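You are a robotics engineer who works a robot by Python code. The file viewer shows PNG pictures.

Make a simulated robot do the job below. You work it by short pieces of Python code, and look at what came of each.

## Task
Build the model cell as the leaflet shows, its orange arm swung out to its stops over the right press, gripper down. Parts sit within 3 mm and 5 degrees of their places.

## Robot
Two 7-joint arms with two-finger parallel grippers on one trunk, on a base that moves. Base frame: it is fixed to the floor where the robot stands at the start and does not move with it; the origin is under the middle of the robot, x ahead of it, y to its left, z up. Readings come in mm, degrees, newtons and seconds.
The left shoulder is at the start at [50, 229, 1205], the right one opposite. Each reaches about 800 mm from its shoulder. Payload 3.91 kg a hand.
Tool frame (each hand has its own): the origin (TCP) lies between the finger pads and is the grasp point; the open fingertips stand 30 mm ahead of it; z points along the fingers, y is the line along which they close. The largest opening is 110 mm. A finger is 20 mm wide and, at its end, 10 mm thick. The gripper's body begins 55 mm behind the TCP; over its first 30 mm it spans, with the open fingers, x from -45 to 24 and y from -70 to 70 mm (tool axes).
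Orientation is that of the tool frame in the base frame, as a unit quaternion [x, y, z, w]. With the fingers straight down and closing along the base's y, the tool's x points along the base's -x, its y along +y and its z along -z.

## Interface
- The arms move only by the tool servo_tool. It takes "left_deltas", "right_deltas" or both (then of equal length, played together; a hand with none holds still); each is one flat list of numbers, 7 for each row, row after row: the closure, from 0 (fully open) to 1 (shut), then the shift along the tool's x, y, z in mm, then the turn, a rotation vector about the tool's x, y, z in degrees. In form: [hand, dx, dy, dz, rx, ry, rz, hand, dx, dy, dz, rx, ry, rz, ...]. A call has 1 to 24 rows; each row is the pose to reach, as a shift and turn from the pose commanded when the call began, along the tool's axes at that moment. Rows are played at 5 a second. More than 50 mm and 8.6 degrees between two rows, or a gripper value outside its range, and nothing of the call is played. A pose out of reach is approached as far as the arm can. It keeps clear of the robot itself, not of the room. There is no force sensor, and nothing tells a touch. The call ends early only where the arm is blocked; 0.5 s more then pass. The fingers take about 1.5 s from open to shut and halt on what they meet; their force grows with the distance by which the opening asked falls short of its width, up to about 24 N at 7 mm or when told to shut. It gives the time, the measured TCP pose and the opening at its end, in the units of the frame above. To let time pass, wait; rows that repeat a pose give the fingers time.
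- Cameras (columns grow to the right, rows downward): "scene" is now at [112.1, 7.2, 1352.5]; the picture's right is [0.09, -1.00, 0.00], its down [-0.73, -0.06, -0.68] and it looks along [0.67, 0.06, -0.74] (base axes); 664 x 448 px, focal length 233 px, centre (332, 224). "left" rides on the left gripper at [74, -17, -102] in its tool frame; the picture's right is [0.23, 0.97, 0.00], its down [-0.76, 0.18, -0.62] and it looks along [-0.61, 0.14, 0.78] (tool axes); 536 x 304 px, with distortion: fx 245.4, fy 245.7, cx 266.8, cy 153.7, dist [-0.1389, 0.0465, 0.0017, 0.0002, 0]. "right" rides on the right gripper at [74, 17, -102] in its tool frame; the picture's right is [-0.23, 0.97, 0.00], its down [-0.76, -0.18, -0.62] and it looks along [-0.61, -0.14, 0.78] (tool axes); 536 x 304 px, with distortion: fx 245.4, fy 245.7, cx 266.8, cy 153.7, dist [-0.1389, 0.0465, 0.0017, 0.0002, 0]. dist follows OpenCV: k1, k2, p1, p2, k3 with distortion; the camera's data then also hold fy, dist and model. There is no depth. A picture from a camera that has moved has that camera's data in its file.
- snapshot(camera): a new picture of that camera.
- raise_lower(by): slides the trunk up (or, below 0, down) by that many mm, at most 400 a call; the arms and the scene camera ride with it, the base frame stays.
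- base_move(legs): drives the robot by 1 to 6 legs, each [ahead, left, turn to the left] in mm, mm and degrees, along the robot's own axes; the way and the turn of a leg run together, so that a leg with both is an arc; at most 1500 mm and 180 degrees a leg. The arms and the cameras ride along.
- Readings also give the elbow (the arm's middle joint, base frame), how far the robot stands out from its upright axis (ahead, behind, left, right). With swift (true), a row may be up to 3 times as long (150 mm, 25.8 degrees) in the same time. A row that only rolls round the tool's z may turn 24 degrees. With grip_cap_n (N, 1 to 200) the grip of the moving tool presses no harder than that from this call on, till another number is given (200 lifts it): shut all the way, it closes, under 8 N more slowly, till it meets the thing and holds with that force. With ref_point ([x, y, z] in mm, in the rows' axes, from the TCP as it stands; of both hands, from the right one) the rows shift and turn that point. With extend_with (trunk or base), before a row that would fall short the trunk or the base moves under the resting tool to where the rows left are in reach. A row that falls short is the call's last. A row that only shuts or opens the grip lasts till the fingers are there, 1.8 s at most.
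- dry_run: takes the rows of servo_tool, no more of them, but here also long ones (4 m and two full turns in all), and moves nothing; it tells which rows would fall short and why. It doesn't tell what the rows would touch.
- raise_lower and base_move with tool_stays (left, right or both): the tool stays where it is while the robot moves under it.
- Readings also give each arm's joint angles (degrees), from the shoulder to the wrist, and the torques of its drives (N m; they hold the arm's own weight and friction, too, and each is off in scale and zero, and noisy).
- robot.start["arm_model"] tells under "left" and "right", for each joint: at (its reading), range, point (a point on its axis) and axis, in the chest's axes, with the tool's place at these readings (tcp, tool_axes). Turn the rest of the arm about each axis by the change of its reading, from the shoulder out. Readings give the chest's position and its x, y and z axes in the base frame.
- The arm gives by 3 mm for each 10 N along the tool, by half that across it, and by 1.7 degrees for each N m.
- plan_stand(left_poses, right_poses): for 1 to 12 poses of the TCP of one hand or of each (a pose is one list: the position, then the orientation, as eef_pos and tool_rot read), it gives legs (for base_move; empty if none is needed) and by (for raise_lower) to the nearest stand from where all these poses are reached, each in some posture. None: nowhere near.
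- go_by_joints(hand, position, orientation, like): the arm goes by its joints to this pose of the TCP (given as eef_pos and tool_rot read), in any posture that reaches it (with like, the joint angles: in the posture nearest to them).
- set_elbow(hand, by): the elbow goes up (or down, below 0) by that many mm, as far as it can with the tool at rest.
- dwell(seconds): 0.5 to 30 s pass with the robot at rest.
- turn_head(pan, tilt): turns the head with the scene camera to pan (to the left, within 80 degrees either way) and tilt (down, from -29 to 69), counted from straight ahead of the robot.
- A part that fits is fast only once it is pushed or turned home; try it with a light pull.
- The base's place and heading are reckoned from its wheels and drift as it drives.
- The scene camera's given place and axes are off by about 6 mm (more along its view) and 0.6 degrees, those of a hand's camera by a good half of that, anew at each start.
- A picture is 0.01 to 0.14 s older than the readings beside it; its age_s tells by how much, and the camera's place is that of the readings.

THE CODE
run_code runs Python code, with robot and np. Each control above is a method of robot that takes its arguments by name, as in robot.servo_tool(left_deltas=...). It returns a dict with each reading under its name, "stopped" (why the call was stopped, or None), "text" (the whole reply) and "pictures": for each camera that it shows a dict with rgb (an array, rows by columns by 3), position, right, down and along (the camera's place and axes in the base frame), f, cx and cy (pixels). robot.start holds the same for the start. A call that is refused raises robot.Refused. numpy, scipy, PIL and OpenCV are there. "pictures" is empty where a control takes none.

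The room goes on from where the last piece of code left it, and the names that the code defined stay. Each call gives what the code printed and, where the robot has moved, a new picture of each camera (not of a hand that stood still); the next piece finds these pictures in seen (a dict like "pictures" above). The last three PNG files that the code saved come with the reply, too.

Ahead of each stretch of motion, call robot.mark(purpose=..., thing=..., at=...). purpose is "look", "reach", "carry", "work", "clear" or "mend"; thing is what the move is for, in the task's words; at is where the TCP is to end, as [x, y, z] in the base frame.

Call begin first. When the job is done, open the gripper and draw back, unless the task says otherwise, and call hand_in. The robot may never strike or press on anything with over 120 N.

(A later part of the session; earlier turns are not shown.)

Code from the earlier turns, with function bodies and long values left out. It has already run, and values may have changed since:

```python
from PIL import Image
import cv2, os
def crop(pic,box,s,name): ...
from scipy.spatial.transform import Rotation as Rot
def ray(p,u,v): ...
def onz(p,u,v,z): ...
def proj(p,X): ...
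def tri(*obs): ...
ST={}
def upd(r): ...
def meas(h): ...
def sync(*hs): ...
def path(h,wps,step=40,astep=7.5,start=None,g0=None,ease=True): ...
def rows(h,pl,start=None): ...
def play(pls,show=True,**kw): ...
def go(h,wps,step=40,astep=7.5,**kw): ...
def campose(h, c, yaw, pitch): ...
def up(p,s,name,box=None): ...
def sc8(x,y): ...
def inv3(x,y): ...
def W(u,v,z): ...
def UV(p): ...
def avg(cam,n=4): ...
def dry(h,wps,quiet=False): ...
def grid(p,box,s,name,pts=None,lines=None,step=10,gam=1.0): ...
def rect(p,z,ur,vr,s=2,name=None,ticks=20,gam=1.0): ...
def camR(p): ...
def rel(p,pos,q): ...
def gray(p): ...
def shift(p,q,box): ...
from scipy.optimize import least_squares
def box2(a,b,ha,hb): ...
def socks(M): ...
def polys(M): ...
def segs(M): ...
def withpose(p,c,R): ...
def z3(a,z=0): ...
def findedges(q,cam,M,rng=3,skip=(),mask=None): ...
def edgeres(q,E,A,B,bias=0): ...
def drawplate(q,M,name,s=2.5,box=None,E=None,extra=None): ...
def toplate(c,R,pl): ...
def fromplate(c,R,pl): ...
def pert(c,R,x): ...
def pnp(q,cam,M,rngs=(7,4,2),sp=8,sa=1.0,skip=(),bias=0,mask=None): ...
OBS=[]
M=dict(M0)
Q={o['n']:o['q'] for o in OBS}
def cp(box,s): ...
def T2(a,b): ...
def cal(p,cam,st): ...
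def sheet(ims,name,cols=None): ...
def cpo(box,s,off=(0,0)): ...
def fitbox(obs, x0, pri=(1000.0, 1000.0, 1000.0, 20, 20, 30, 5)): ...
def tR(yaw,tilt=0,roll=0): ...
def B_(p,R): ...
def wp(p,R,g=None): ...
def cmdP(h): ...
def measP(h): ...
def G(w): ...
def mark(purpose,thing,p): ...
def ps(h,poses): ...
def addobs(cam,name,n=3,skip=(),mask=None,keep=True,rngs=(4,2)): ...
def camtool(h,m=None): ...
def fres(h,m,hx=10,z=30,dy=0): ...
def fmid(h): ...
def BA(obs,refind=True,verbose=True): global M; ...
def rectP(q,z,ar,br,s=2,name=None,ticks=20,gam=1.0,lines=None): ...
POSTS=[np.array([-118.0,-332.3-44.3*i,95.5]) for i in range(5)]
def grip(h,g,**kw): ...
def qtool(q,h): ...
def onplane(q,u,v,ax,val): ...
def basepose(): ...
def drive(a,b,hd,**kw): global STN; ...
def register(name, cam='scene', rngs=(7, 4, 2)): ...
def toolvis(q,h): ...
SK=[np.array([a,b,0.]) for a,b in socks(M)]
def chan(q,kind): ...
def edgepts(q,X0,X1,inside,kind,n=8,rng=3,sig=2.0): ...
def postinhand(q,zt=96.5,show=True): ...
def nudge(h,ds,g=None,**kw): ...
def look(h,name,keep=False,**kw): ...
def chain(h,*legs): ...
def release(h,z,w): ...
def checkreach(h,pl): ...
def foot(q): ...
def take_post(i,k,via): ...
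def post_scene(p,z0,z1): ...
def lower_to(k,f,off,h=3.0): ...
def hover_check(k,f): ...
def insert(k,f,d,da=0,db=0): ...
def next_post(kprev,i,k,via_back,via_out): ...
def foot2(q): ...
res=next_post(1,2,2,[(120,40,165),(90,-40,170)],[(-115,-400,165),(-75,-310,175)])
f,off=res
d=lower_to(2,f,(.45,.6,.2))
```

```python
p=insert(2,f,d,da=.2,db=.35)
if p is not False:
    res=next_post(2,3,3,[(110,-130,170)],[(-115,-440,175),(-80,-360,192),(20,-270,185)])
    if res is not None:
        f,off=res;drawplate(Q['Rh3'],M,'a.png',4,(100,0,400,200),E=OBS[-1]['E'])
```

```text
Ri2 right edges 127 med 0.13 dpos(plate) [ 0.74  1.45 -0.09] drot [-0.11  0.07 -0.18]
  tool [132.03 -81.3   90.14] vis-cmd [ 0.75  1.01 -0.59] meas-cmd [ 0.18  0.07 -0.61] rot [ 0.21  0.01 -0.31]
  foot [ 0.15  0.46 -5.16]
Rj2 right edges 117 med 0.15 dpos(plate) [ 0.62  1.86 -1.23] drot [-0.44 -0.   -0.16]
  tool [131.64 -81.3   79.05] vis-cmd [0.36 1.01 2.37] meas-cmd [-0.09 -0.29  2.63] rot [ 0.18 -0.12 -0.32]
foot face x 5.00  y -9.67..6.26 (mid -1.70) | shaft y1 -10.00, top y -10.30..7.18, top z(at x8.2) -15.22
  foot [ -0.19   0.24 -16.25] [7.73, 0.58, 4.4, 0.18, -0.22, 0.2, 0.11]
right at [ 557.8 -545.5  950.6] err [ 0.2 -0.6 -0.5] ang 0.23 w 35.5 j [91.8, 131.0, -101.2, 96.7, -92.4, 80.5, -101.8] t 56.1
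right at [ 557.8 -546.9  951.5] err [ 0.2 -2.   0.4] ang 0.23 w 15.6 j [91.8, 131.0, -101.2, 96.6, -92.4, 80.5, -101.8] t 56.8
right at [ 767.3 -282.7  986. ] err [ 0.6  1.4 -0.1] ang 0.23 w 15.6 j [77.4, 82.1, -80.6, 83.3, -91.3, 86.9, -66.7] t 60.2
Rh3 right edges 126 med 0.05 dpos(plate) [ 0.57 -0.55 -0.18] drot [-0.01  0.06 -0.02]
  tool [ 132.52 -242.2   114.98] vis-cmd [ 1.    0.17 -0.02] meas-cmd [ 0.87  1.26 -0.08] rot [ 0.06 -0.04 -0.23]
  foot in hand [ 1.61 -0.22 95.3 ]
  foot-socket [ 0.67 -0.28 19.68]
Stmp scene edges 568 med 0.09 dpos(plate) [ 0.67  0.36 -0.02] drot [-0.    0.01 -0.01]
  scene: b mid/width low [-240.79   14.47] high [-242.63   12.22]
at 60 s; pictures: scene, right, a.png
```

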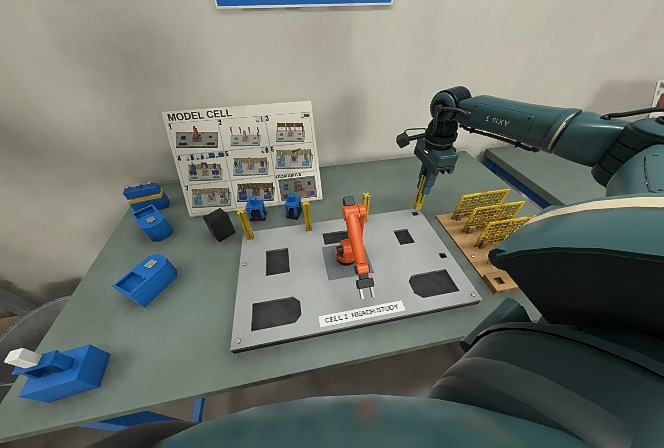

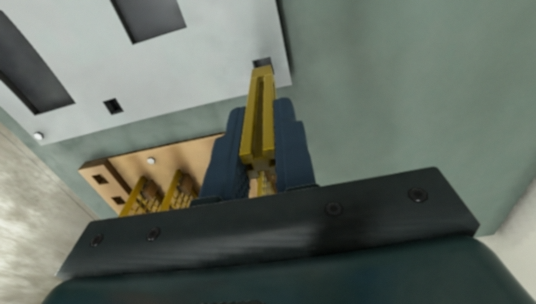

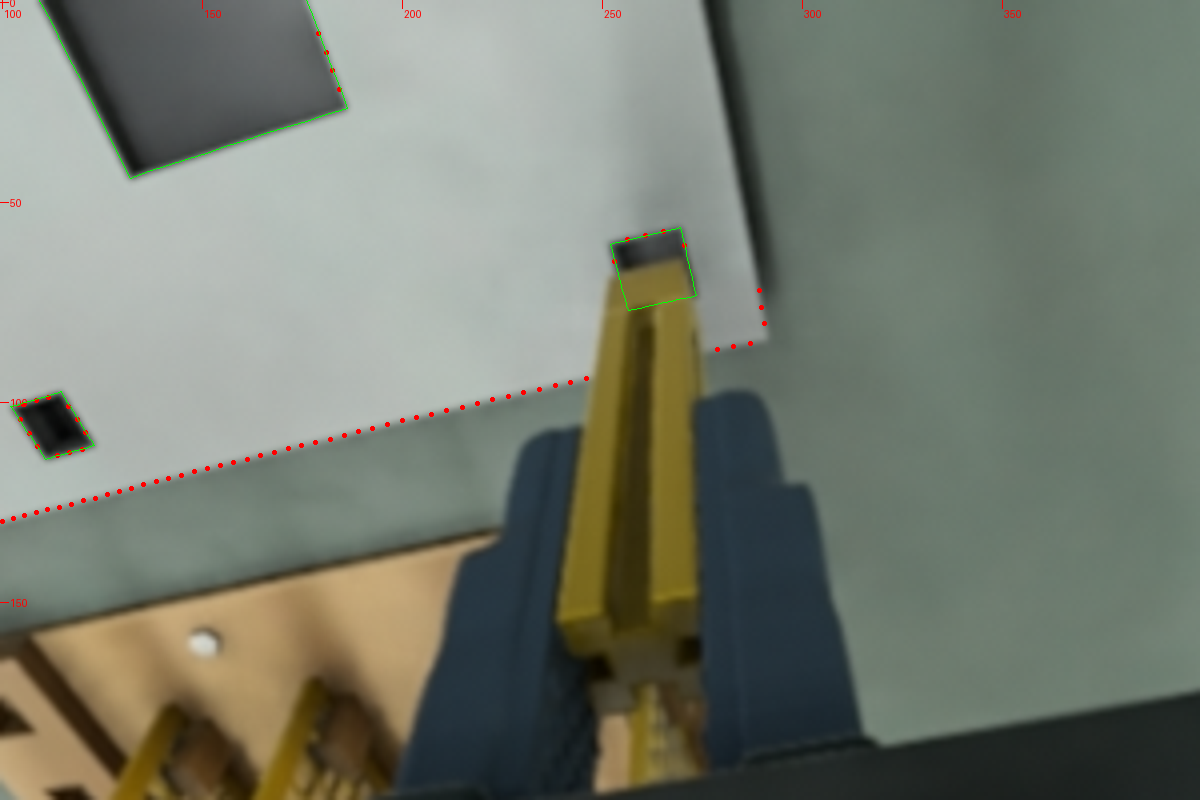

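```python
d=lower_to(3,f,(.65,.1,0))
```

```text
right at [ 766.7 -284.4  969.9] err [ 0.5 -0.5  0.5] ang 0.23 w 15.6 j [75.6, 81.9, -81.4, 83.0, -91.3, 84.3, -66.7] t 61.0
Rl3 right edges 114 med 0.05 dpos(plate) [ 0.36  0.59 -0.17] drot [-0.03  0.04 -0.  ]
  tool [ 131.89 -242.66   98.7 ] vis-cmd [ 0.81 -0.58  0.4 ] meas-cmd [ 0.42 -0.6   0.52] rot [ 0.08 -0.   -0.2 ]
  foot-socket [ 0.02 -0.68  3.4 ]
Stmp scene edges 554 med 0.09 dpos(plate) [ 0.57  0.39 -0.03] drot [ 0.    0.01 -0.02]
  scene: b mid/width low [-241.56   13.94] high [-241.35   14.96]
at 61 s; pictures: scene, right, a.png
```

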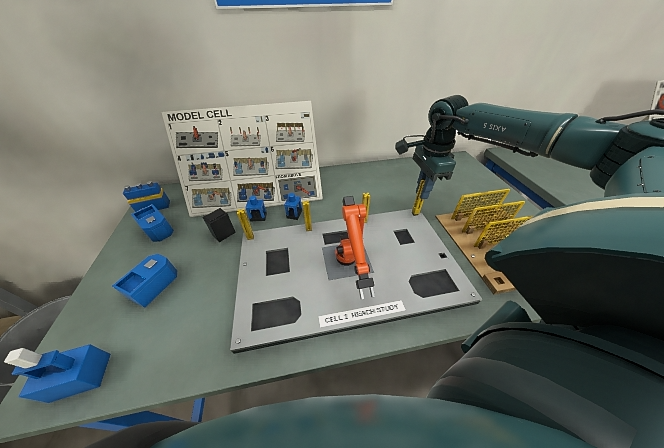

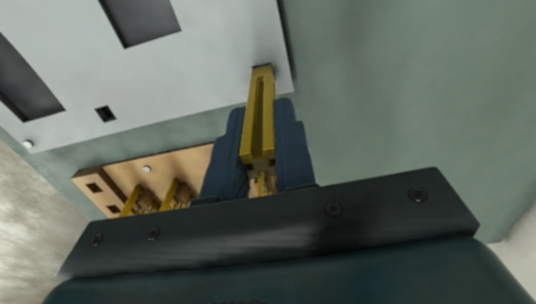

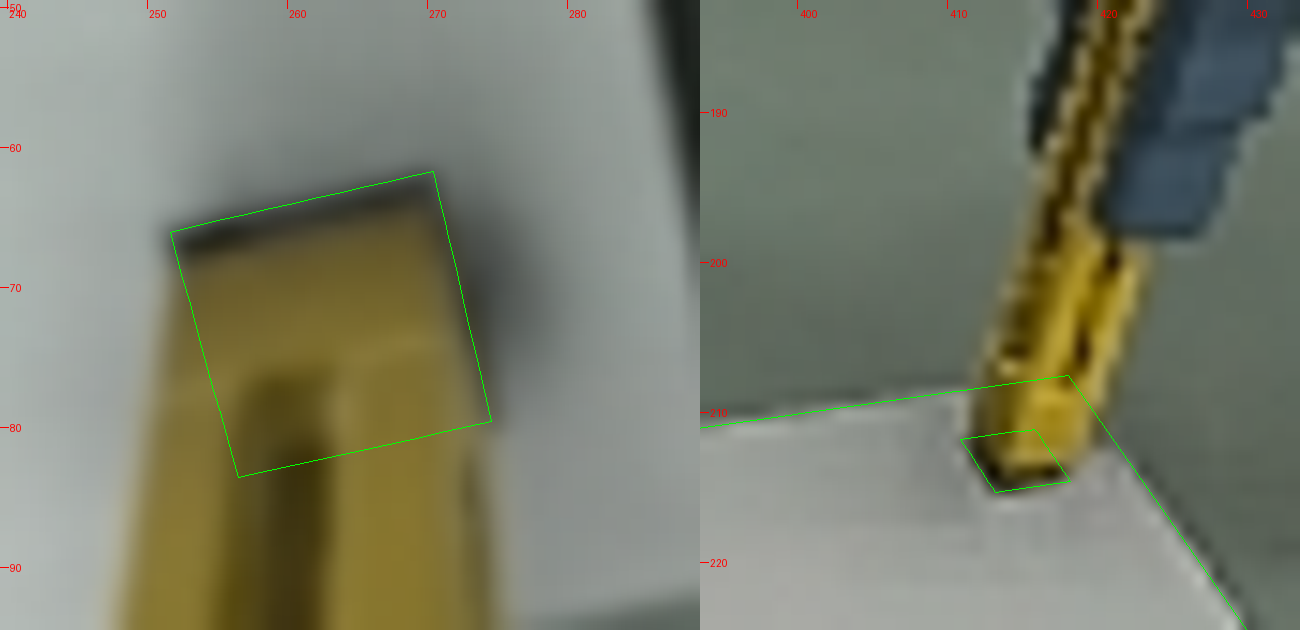

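```python
p=insert(3,f,d,da=.1,db=.1)
if p is not False:
    res=next_post(3,4,4,[(100,-280,160)],[(-117,-490,170),(-105,-420,188),(-60,-300,170)])
    if res is not None:
        f,off=res;drawplate(Q['Rh4'],M,'a.png',3,(0,0,536,220),E=OBS[-1]['E'])
```

```text
Ri3 right edges 105 med 0.06 dpos(plate) [ 0.69  0.63 -0.25] drot [-0.07  0.01 -0.08]
  tool [ 132.24 -241.74   89.6 ] vis-cmd [ 0.93 -0.49 -0.3 ] meas-cmd [ 0.33 -0.65 -0.38] rot [ 0.14 -0.04 -0.25]
  foot [ 0.26  0.18 -5.7 ]
Rj3 right edges 97 med 0.06 dpos(plate) [ 0.78  0.98 -0.16] drot [-0.06  0.02 -0.08]
  tool [ 131.96 -241.54   79.67] vis-cmd [ 0.65 -0.29  3.28] meas-cmd [ 0.66 -1.11  3.12] rot [ 0.05 -0.12 -0.24]
foot face x 5.01  y -9.85..5.94 (mid -1.96) | shaft y1 -10.05, top y -10.34..7.17, top z(at x8.2) -15.31
  foot [  0.14   0.25 -15.63] [5.3, 1.6, 5.02, 0.61, 0.14, -0.09, 0.09]
right at [ 566.2 -590.4  951.1] err [ 1.1 -1.8  0. ] ang 0.23 w 35.8 j [89.2, 127.9, -101.3, 85.6, -88.6, 78.2, -110.3] t 66.8
right at [ 565.9 -590.3  951.1] err [ 0.8 -1.7  0. ] ang 0.23 w 15.7 j [89.2, 127.9, -101.3, 85.6, -88.6, 78.2, -110.3] t 67.5
right at [ 608.3 -312.1  986.2] err [-0.4 -0.8  0.1] ang 0.23 w 15.7 j [78.0, 109.4, -86.6, 120.8, -90.6, 81.3, -56.1] t 70.4
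Rh4 right edges 113 med 0.05 dpos(plate) [ 0.37 -0.4  -0.67] drot [-0.08  0.19  0.05]
  tool [ -28.55 -244.38  114.65] vis-cmd [ 0.19 -2.01 -0.35] meas-cmd [-0.56 -0.7   0.12] rot [-0.1  -0.14 -0.26]
  foot in hand [ 1.99 -0.08 95.3 ]
  foot-socket [ 0.27 -2.25 19.34]
Stmp scene edges 539 med 0.1 dpos(plate) [ 0.49  0.16 -0.05] drot [ 0.01  0.   -0.01]
  scene: b mid/width low [-243.32   15.22] high [-242.95   16.96]
at 70 s; pictures: scene, right, a.png
```

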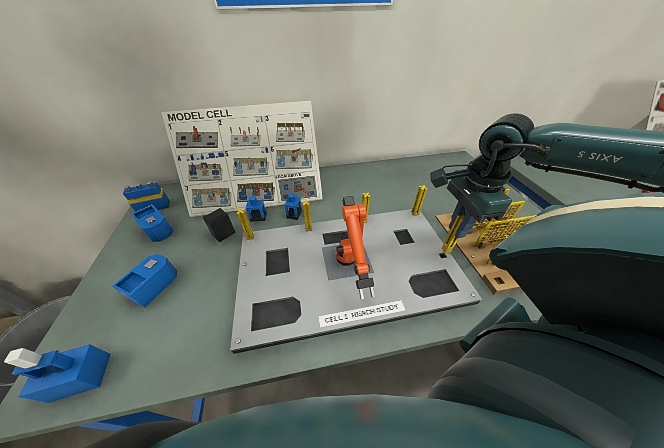

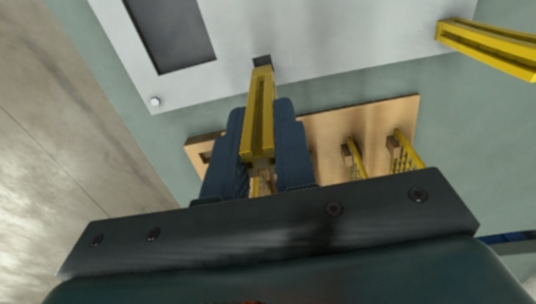

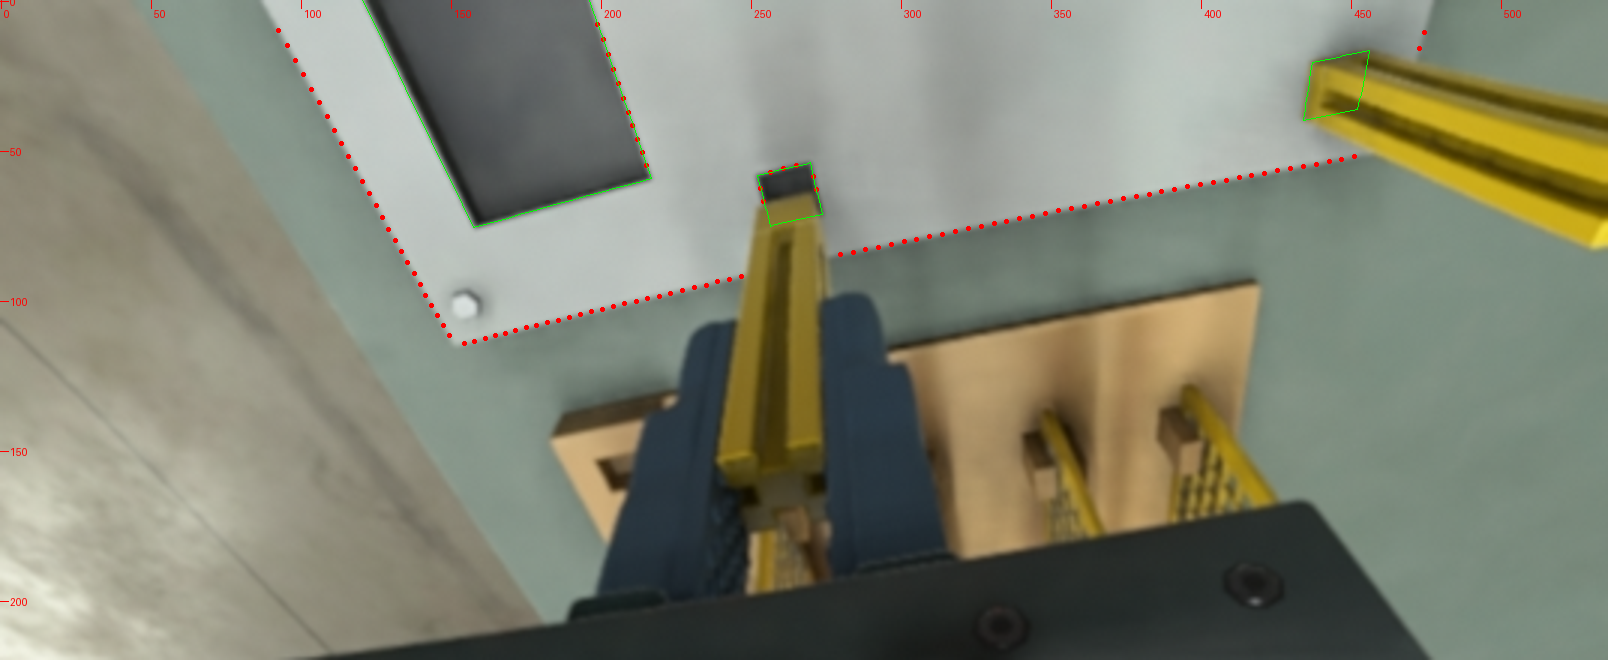

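```python
d=lower_to(4,f,(0,-1.9,0))
```

```text
right at [ 609.  -310.8  969. ] err [ 0.5 -1.4 -0.4] ang 0.23 w 15.7 j [76.5, 108.6, -88.6, 120.6, -92.2, 78.2, -55.4] t 71.1
Rl4 right edges 108 med 0.04 dpos(plate) [-0.22  0.    1.19] drot [-0.03  0.22 -0.04]
  tool [ -28.13 -242.3    99.36] vis-cmd [ 0.53 -1.84  1.06] meas-cmd [ 0.27 -1.45 -0.38] rot [-0.09 -0.2  -0.32]
  foot-socket [ 0.67 -0.28  4.06]
Stmp scene edges 528 med 0.1 dpos(plate) [ 0.46  0.34 -0.13] drot [ 0.02  0.   -0.02]
  scene: b mid/width low [-241.31   14.62] high [-241.     16.43]
at 71 s; pictures: scene, right, a.png
```

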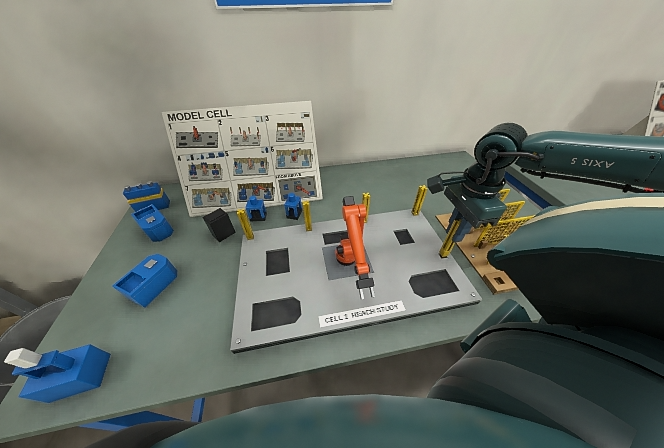

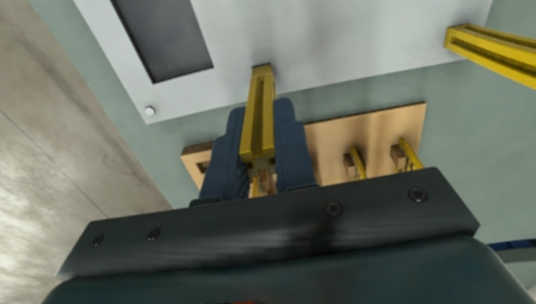

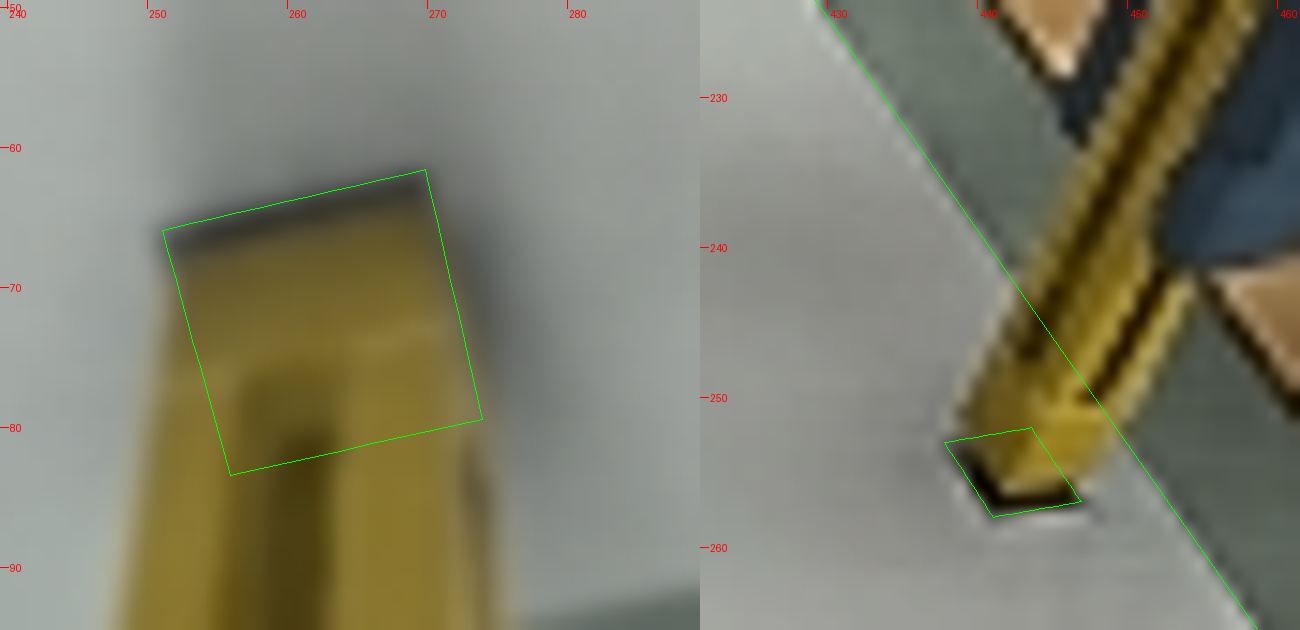

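```python
p=insert(4,f,d,da=.1,db=.15)
def rectA(q,a,br,zr,s=4,ticks=10,ax=0):
    from PIL import ImageDraw
    zs=zr[1]-(np.arange(int((zr[1]-zr[0])*s))+.5)/s;vs=br[1]-(np.arange(int((br[1]-br[0])*s))+.5)/s
    V,Z=np.meshgrid(vs,zs);X=np.c_[np.full(V.size,a),V.ravel(),Z.ravel()]
    if ax==1: X=X[:,[1,0,2]]
    uv=proj(q,X).astype(np.float32).reshape(V.shape+(2,))
    im=Image.fromarray(cv2.remap(q['rgb'],uv[...,0],uv[...,1],cv2.INTER_CUBIC));d=ImageDraw.Draw(im)
    for u in range(int(-(-zr[0]//ticks)*ticks),int(zr[1]),ticks):
        y=(zr[1]-u)*s;d.line([0,y,8,y],fill='red');d.text((10,y-5),str(u),fill='red')
    for v in range(int(-(-br[0]//ticks)*ticks),int(br[1]),ticks):
        x=(br[1]-v)*s;d.line([x,0,x,8],fill='red');d.text((x+2,8),str(v),fill='red')
    return im
sheet([rectP(Q['R2'],75,(-80,115),(-510,-330),4,ticks=10),rectP(Q['R17'],75,(-80,115),(-510,-330),4,ticks=10)],'a.png')
sheet([rectA(Q['R17'],44.5,(-510,-330),(-25,90),5),rectA(Q['R2'],-10.5,(-510,-330),(-25,90),5),rectA(Q['R4'],-10.5,(-510,-330),(-25,90),5),rectA(Q['S3'],-10.5,(-510,-330),(-25,90),5)],'b.png',2)
```

```text
Ri4 right edges 105 med 0.04 dpos(plate) [-0.28  1.17  0.09] drot [-0.09  0.23  0.  ]
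  tool [ -28.95 -241.63   89.19] vis-cmd [ 0.13 -1.65 -0.05] meas-cmd [ 0.49 -2.51 -0.02] rot [-0.09 -0.19 -0.31]
  foot [-0.16  0.41 -6.11]
Rj4 right edges 106 med 0.05 dpos(plate) [ 0.08  0.63 -0.71] drot [-0.04  0.18 -0.09]
  tool [ -28.79 -241.45   80.14] vis-cmd [ 0.29 -1.47  3.98] meas-cmd [ 0.39 -1.88  4.46] rot [-0.13 -0.33 -0.32]
foot face x 5.01  y -9.77..5.90 (mid -1.94) | shaft y1 -10.00, top y -10.43..7.14, top z(at x8.2) -14.26
  foot [  0.08   0.36 -15.17] [-0.18, 1.04, 3.87, 1.3, 0.3, -0.24, 0.11]
at 73 s; pictures: scene, right, a.png, b.png
```

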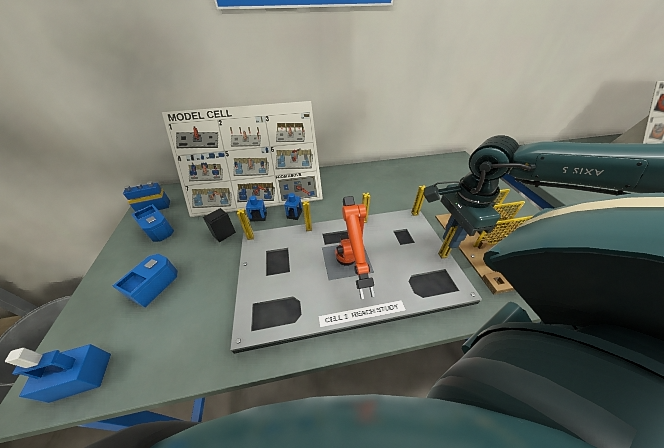

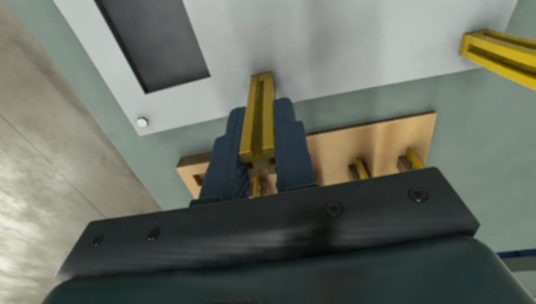

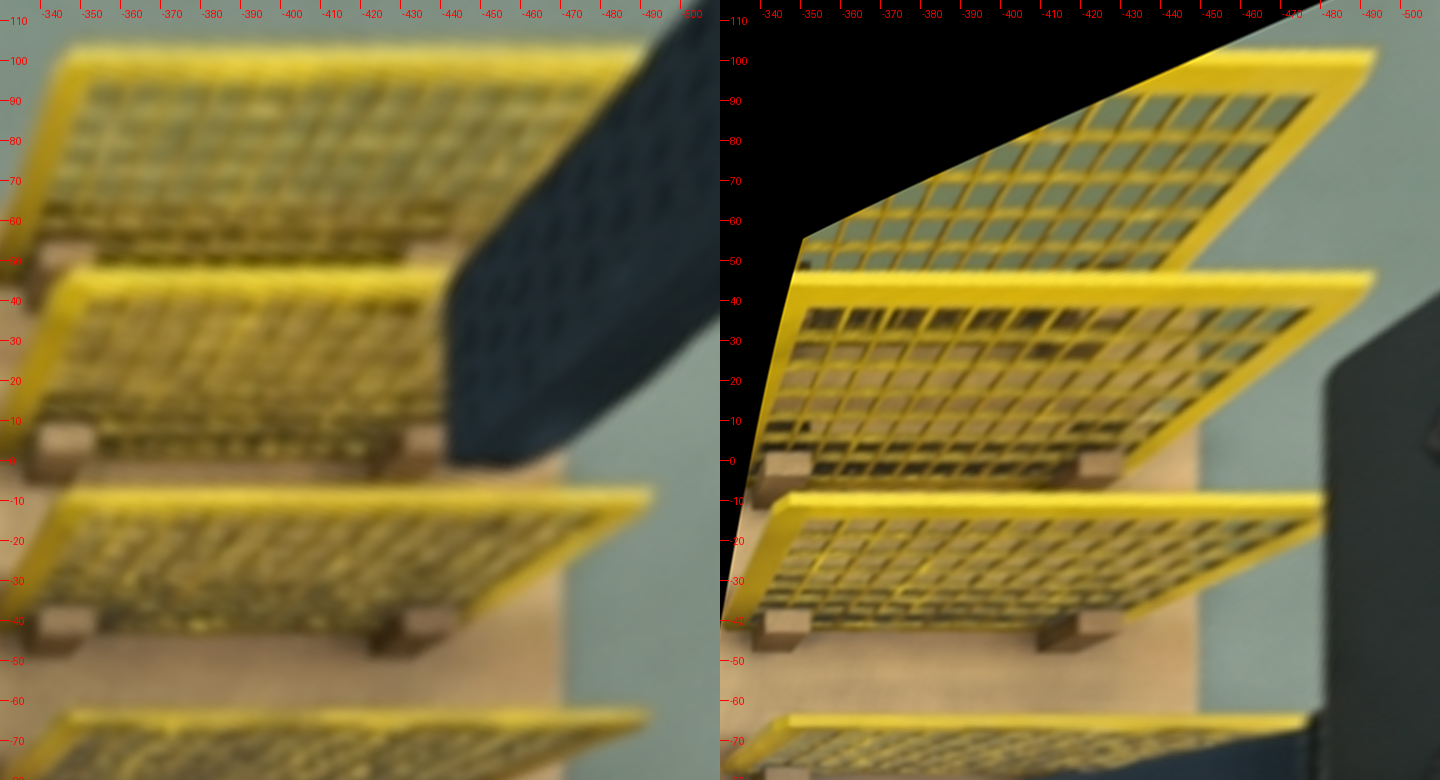

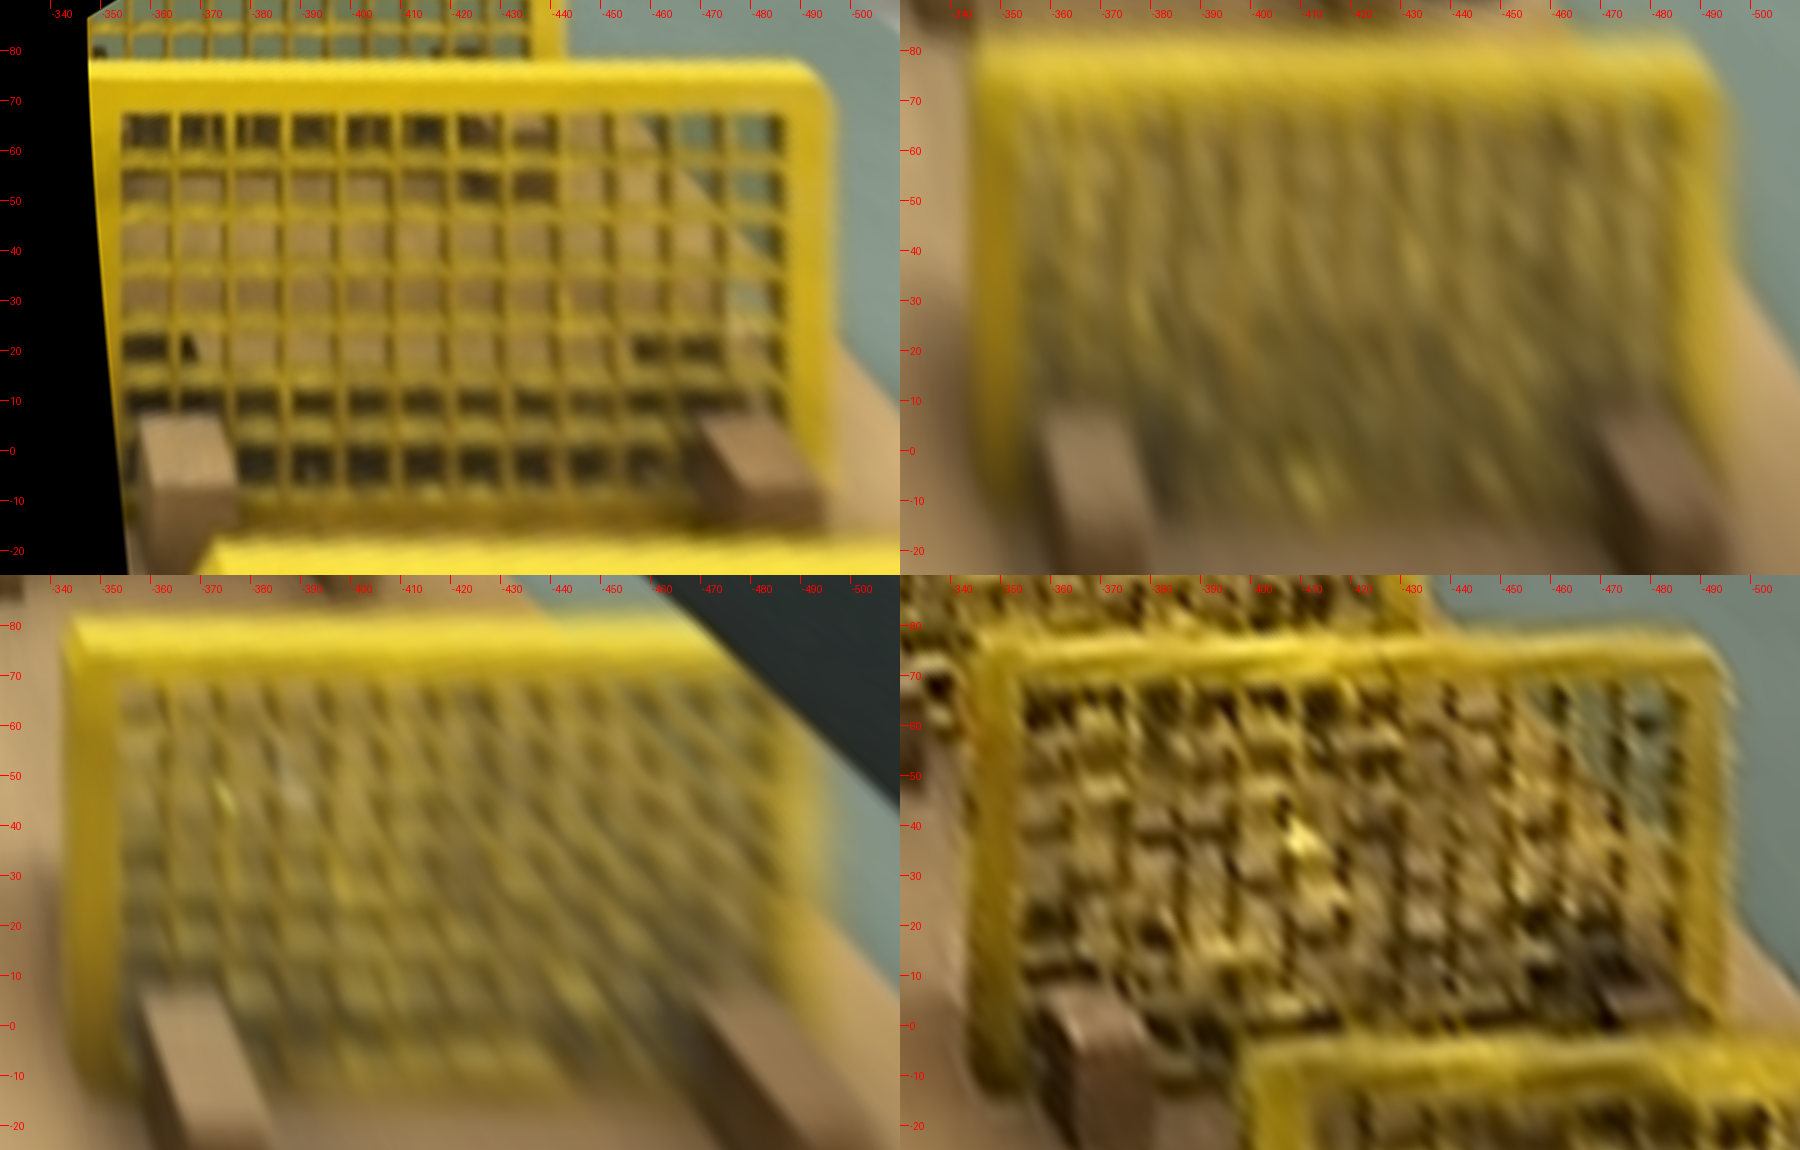

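```python
PAN=[np.array([a,-420.2,75.]) for a in(101.3,46.3,-8.7,-63.7)]
RP=tR(90,17)
mark('clear','fence post',SK[4]+[0,0,140])
p,R=release('right',80,34)
g=PAN[0]+[-.5,21,-13]
mark('reach','fence panel',g)
pl=chain('right',([wp(p+[0,0,58],R),wp(p+[25,-45,80],tR(90,4),G(30)),wp(g+[-8,6,80],RP,G(26)),wp(g+[0,0,56],RP)],42,True))
if checkreach('right',pl):
    play({'right':pl});q=addobs('right','R20',keep=False);s=addobs('scene','S20',skip=('s0','s1','s2','s3','s4'))
    p,R=toolvis(q,'right');print(p,cmdP('right')[0])
    sheet([rectP(q,75,(30,125),(-510,-330),6,ticks=5),rectA(q,99.6,(-510,-330),(-25,90),6)],'a.png',1)
```

```text
right at [ 763.5 -443.1  988.9] err [ 0.5  0.8 -0.2] ang 0.36 w 26.5 j [75.2, 89.4, -81.9, 53.2, -69.7, 88.9, -105.3] t 75.6
R20 right edges 0 med None dpos(plate) [0. 0. 0.] drot [0. 0. 0.]
S20 scene edges 527 med 0.09 dpos(plate) [ 0.68  0.39 -0.09] drot [ 0.    0.01 -0.02]
[ 100.87 -398.62  117.88] [ 100.8 -399.2  118. ]
at 76 s; pictures: scene, right, a.png
```

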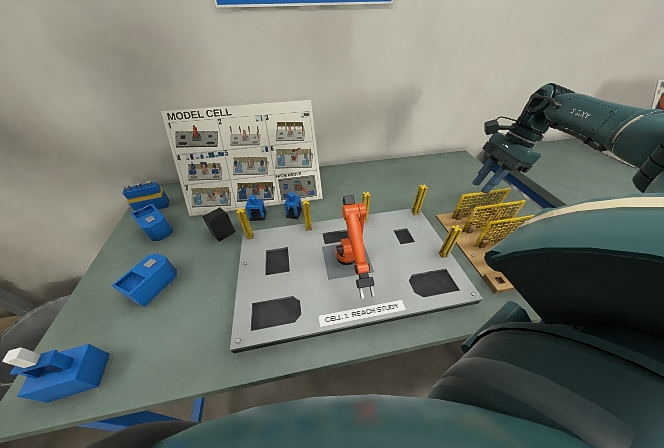

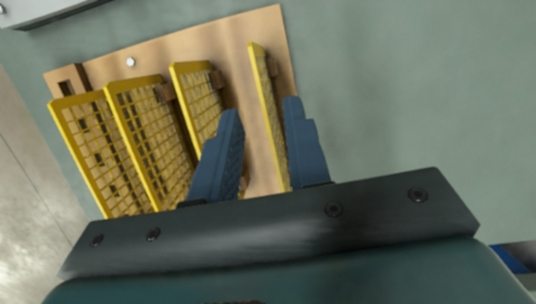

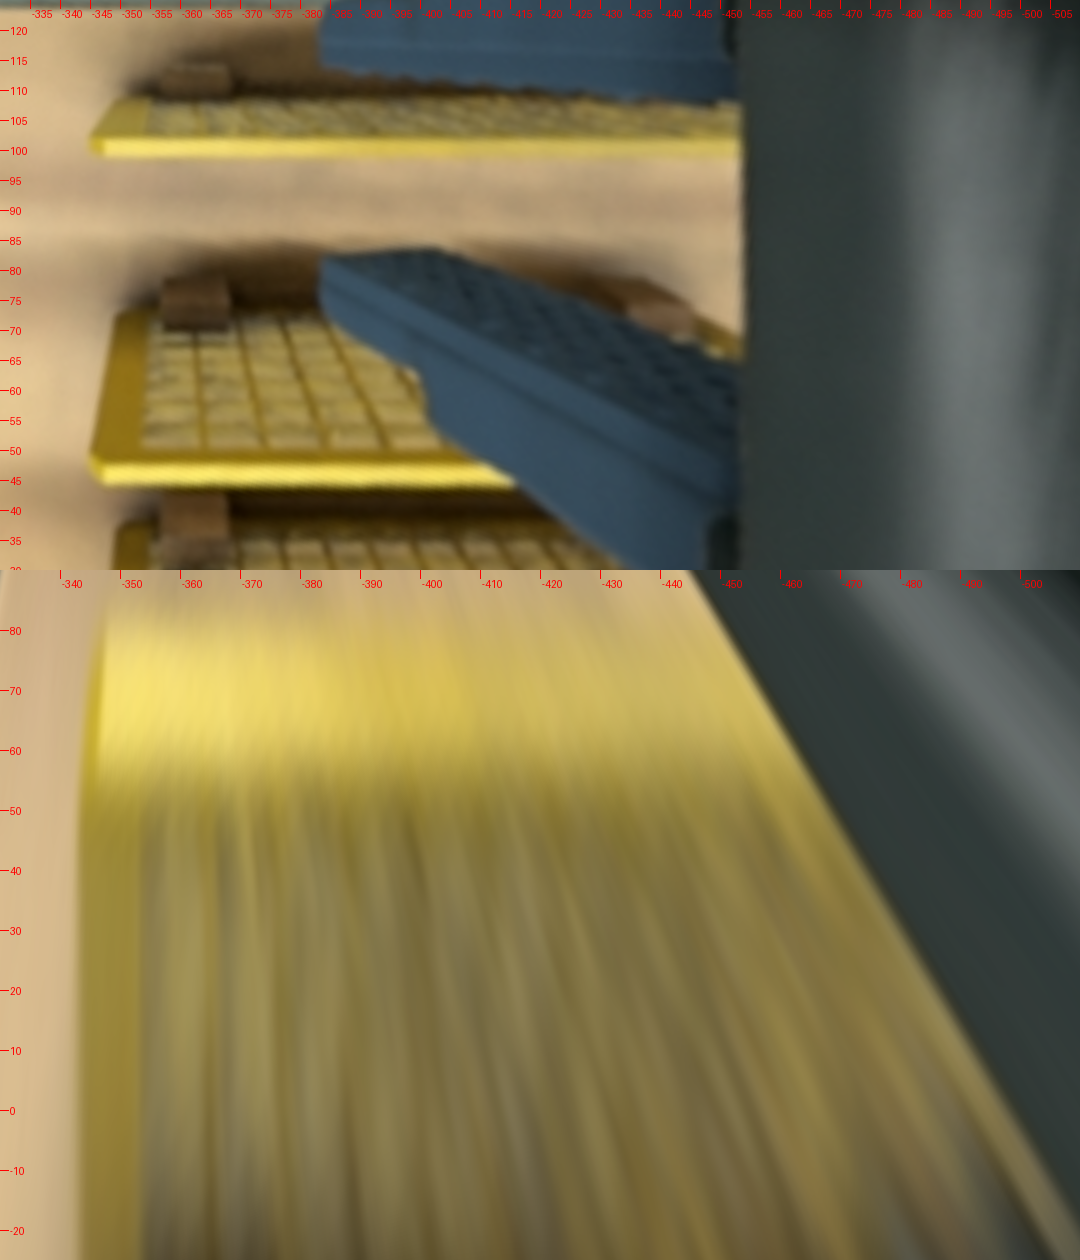

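```python
SKIP=('s0','s1','s2','s3','s4')
g=np.array([100.7,-399.2,62.])
mark('reach','fence panel',g)
go('right',[wp(g,RP)],step=22,show=False);qa=addobs('right','R21',keep=False);grip('right',1.0);qb=addobs('right','R22',keep=False)
t=np.array([94,181,195.])
mark('carry','fence panel',(131.5,181,82))
pl=chain('right',([wp(g+[0,0,28],RP)],14,False),([wp(g+[0,5,90],RP),wp((96,-355,197),RP),wp((90,-200,200),RP),wp((90,120,200),RP),wp(t,RP)],44,True))
if 1<ST['right_width']<6 and checkreach('right',pl):
    play({'right':pl});q,p,R=look('right','Rp0',keep=True,skip=SKIP)
    sheet([grid(qa,(200,0,330,200),4,None),grid(qb,(200,0,330,200),4,None),grid(q,(200,0,330,200),4,None)],'a.png')
    drawplate(q,M,'b.png',3,(0,0,536,220),E=OBS[-1]['E'])
```

```text
R21 right edges 0 med None dpos(plate) [0. 0. 0.] drot [0. 0. 0.]
right at [ 762.3 -444.2  932.7] err [-0.6 -0.3 -0.4] ang 0.36 w 2.3 j [66.6, 86.6, -86.0, 50.0, -61.9, 79.6, -109.9] t 77.6
R22 right edges 0 med None dpos(plate) [0. 0. 0.] drot [0. 0. 0.]
right at [ 657.7  127.5 1064.8] err [-0.1  0.7 -1.3] ang 0.36 w 2.3 j [85.5, 37.3, -76.2, 87.0, -88.8, 85.0, -18.7] t 81.8
Rp0 right edges 206 med 0.05 dpos(plate) [-0.45  0.29  0.42] drot [ 0.06  0.03 -0.05]
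  tool [ 93.84 181.81 194.61] vis-cmd [-0.16  0.81 -0.39] meas-cmd [ 0.05  0.74 -1.28] rot [ 0.01 -0.18 -0.28]
at 82 s; pictures: scene, right, a.png, b.png
```

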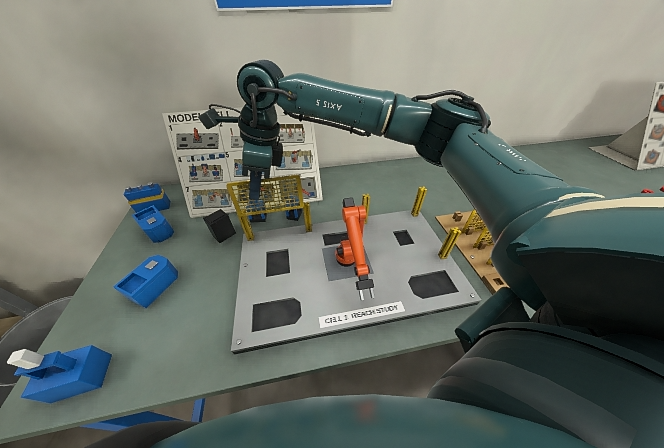

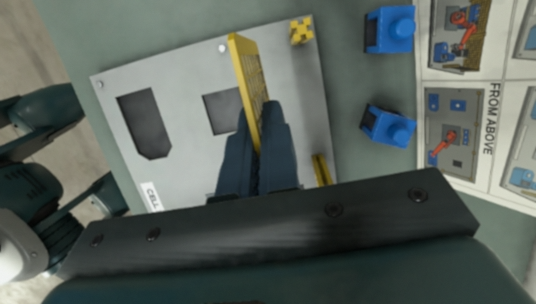

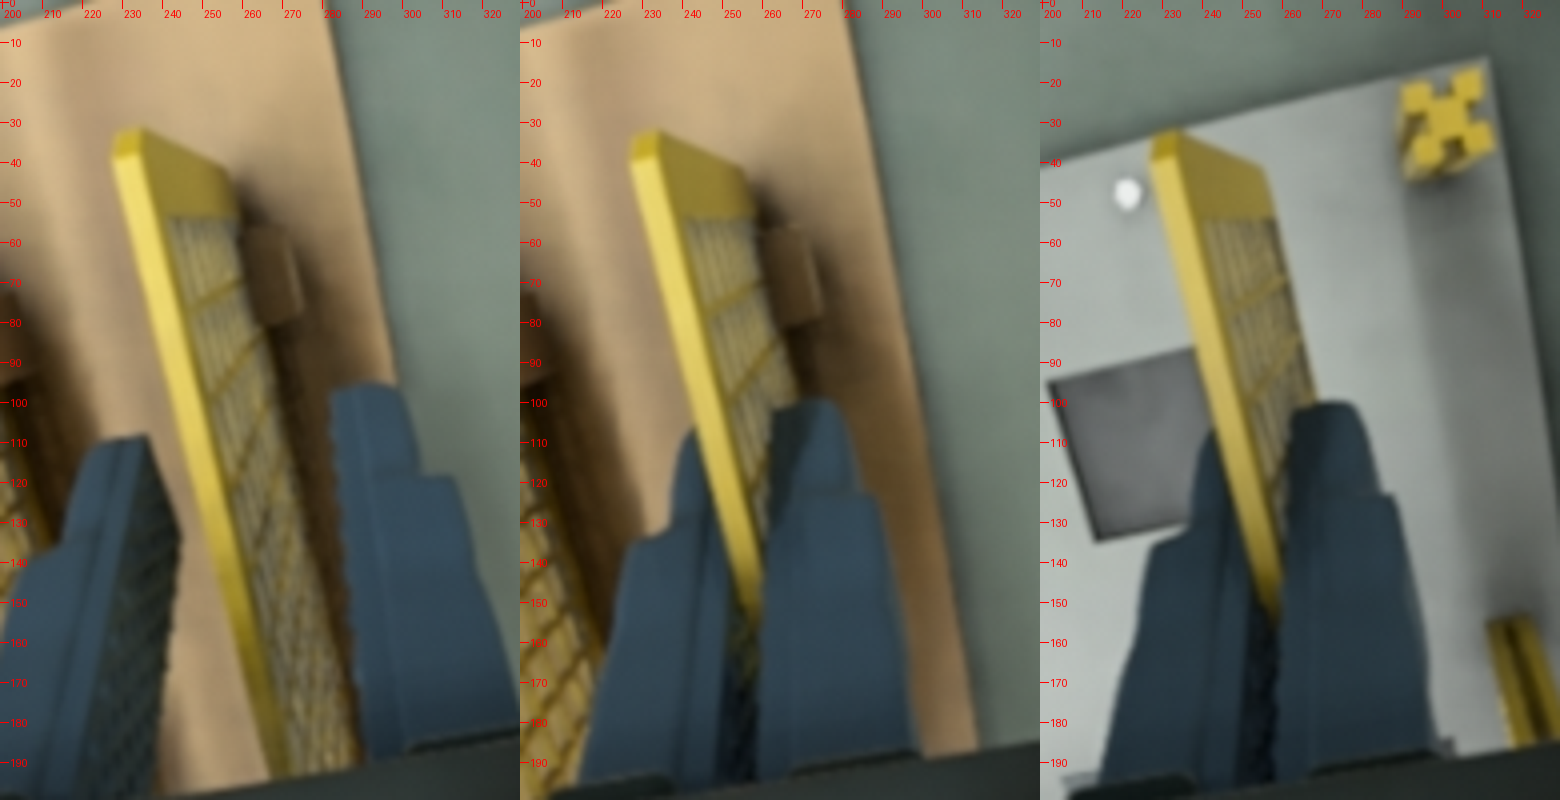

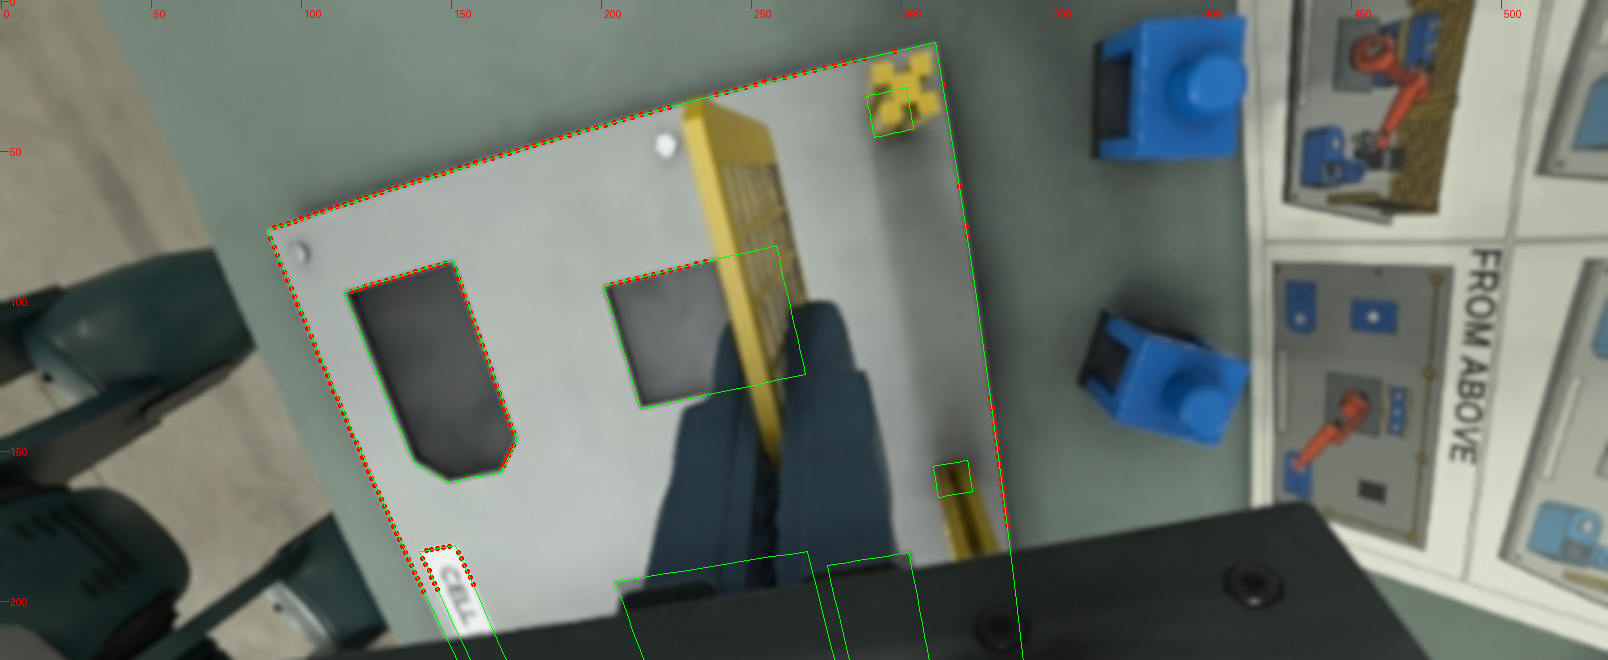

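```python
PD=np.array([75.25,1.55,45.25])   # half length, half thickness, half height
def panelR(yaw): return Rot.from_euler('z',yaw,degrees=True)   # x along length (near end +), y = -tool y, z up
def fitpanel(q,s,T0,free_dims=False,sig=(1,.4,1,.3,.5,.3),ret_lines=False,low=True):
    """T0: panel pose in the tool frame (p,R)"""
    global PD
    pt,Rt=toolvis(q,'right');x=np.zeros(9)
    def pose(x):
        c,R=pert(*T0,x);return pt+Rt.apply(c),Rt*R
    # edges as (picture, start, end, kind) in units of half sizes plus mm insets
    def E(D):
        L,t,H=D
        out=[(q,(L-8,t,H),(L-45,t,H),(L-20,-t,H-5),10),(q,(L,-t,H-8),(L,-t,-H+10),(L-8,-t,0),8)]
        if low: out+=[(q,(L-5,-t,-H),(L-32,-t,-H),(L-15,-t,0),8)]
        if s is not None:
            sy=np.sign(pose(np.zeros(9))[1].inv().apply(s['position']-pose(np.zeros(9))[0])[1])
            out+=[(s,(L-8,-sy*t,H),(L-35,-sy*t,H),(0,0,0),5),(s,(-10,-sy*t,H),(-L+8,-sy*t,H),(0,0,0),8),(s,(L,0,H-8),(L,0,-H+25),(0,0,0),8),(s,(-L,0,H-8),(-L,0,-H+25),(0,0,0),8)]
        return out
    for it,rg in enumerate((3,1.5)):
        c,R=pose(x);ms=[]
        for pic,a,b,ins,n in E(PD+x[6:]):
            e=edgepts(pic,c+R.apply(a),c+R.apply(b),c+R.apply(ins),'yellow',n=n,rng=rg);ms.append(e)
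        def f(x,det=False):
            c,R=pose(x);r=[]
            for (pic,a,b,ins,n),e in zip(E(PD+x[6:]),ms):
                u=proj(pic,c+R.apply(np.linspace(a,b,n)));tg=u[-1]-u[0];tg/=np.linalg.norm(tg);nn=np.array([tg[1],-tg[0]])
                r.append(((u-e[:,:2])@nn)/(.2 if pic is q else .4))
            if det: return r
            return np.r_[np.concatenate(r),x[:6]/sig,x[6:]/([1,.05,1] if free_dims else [.01]*3)]
        x=least_squares(f,x,loss='soft_l1').x
    print('  fit',x,'res',[round(float(np.median(abs(r))),1) for r in f(x,True)])
    if free_dims: PD=PD+x[6:]
    return pert(*T0,x)
def panel_report(q,T,k0,k1,tag=''):
    pt,Rt=toolvis(q,'right');c=pt+Rt.apply(T[0]);R=Rt*T[1]
    n=c+R.apply([PD[0],0,-PD[2]]);fa=c+R.apply([-PD[0],0,-PD[2]])
    print(tag,'  bottom ends near',n,'far',fa,'mid-target',(n+fa)/2-(PT[k0]+PT[k1])/2,'lean',np.degrees(R.apply([0,0,1])[:2]));return c,R
def panel_lines(pic,c,R):
    L,t,H=PD;o=np.array([[L-3,0,H],[L,0,H-3],[L,0,-H+3],[L-3,0,-H],[-L+3,0,-H],[-L,0,-H+3],[-L,0,H-3],[-L+3,0,H],[L-3,0,H]])
    o=np.vstack([np.linspace(o[i],o[i+1],8) for i in range(8)])
    return [proj(pic,c+R.apply(o+[0,sg*t,0])) for sg in(1,-1)]
PT=[k+[0,0,95.5] for k in SK]
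Tn=(RP.inv().apply(np.array([100.6,-420.2,29.75])-[100.7,-399.2,62]),RP.inv()*panelR(90))
s=addobs('scene','Sp0',skip=SKIP,keep=False);q=Q['Rp0']
T=fitpanel(q,s,Tn,free_dims=True);print(PD)
c,R=panel_report(q,T,0,1)
u=proj(s,c)[0].astype(int)
sheet([grid(q,(215,20,285,120),9,None,lines=panel_lines(q,c,R)),grid(s,(u[0]-50,u[1]-30,u[0]+50,u[1]+50),10,None,lines=panel_lines(s,c,R))],'a.png')
def posttop(q,k,z=95.5):
    a,b=SK[k][:2];return rectP(q,z,(a-14,a+14),(b-14,b+14),25,ticks=2,lines=[box2(a,b,8.3,8.3),box2(a,b,4.3,2.3),box2(a,b,2.3,4.3)])
posttop(q,0).save('b.png')
```

```text
Sp0 scene edges 520 med 0.09 dpos(plate) [ 0.46  0.3  -0.11] drot [ 0.03 -0.01 -0.02]
  fit [ 1.13  0.44 -0.46  0.02 -0.28 -0.21 -0.27 -0.01 -0.82] res [0.6, 0.3, 0.8, 0.3, 0.5, 0.2, 0.4]
[74.98  1.54 44.43]
   bottom ends near [ 93.4  236.9  117.66] far [ 93.57  86.93 117.39] mid-target [-38.03   1.66  22.03] lean [-0.06 -0.1 ]
at 82 s; pictures: a.png, b.png
```

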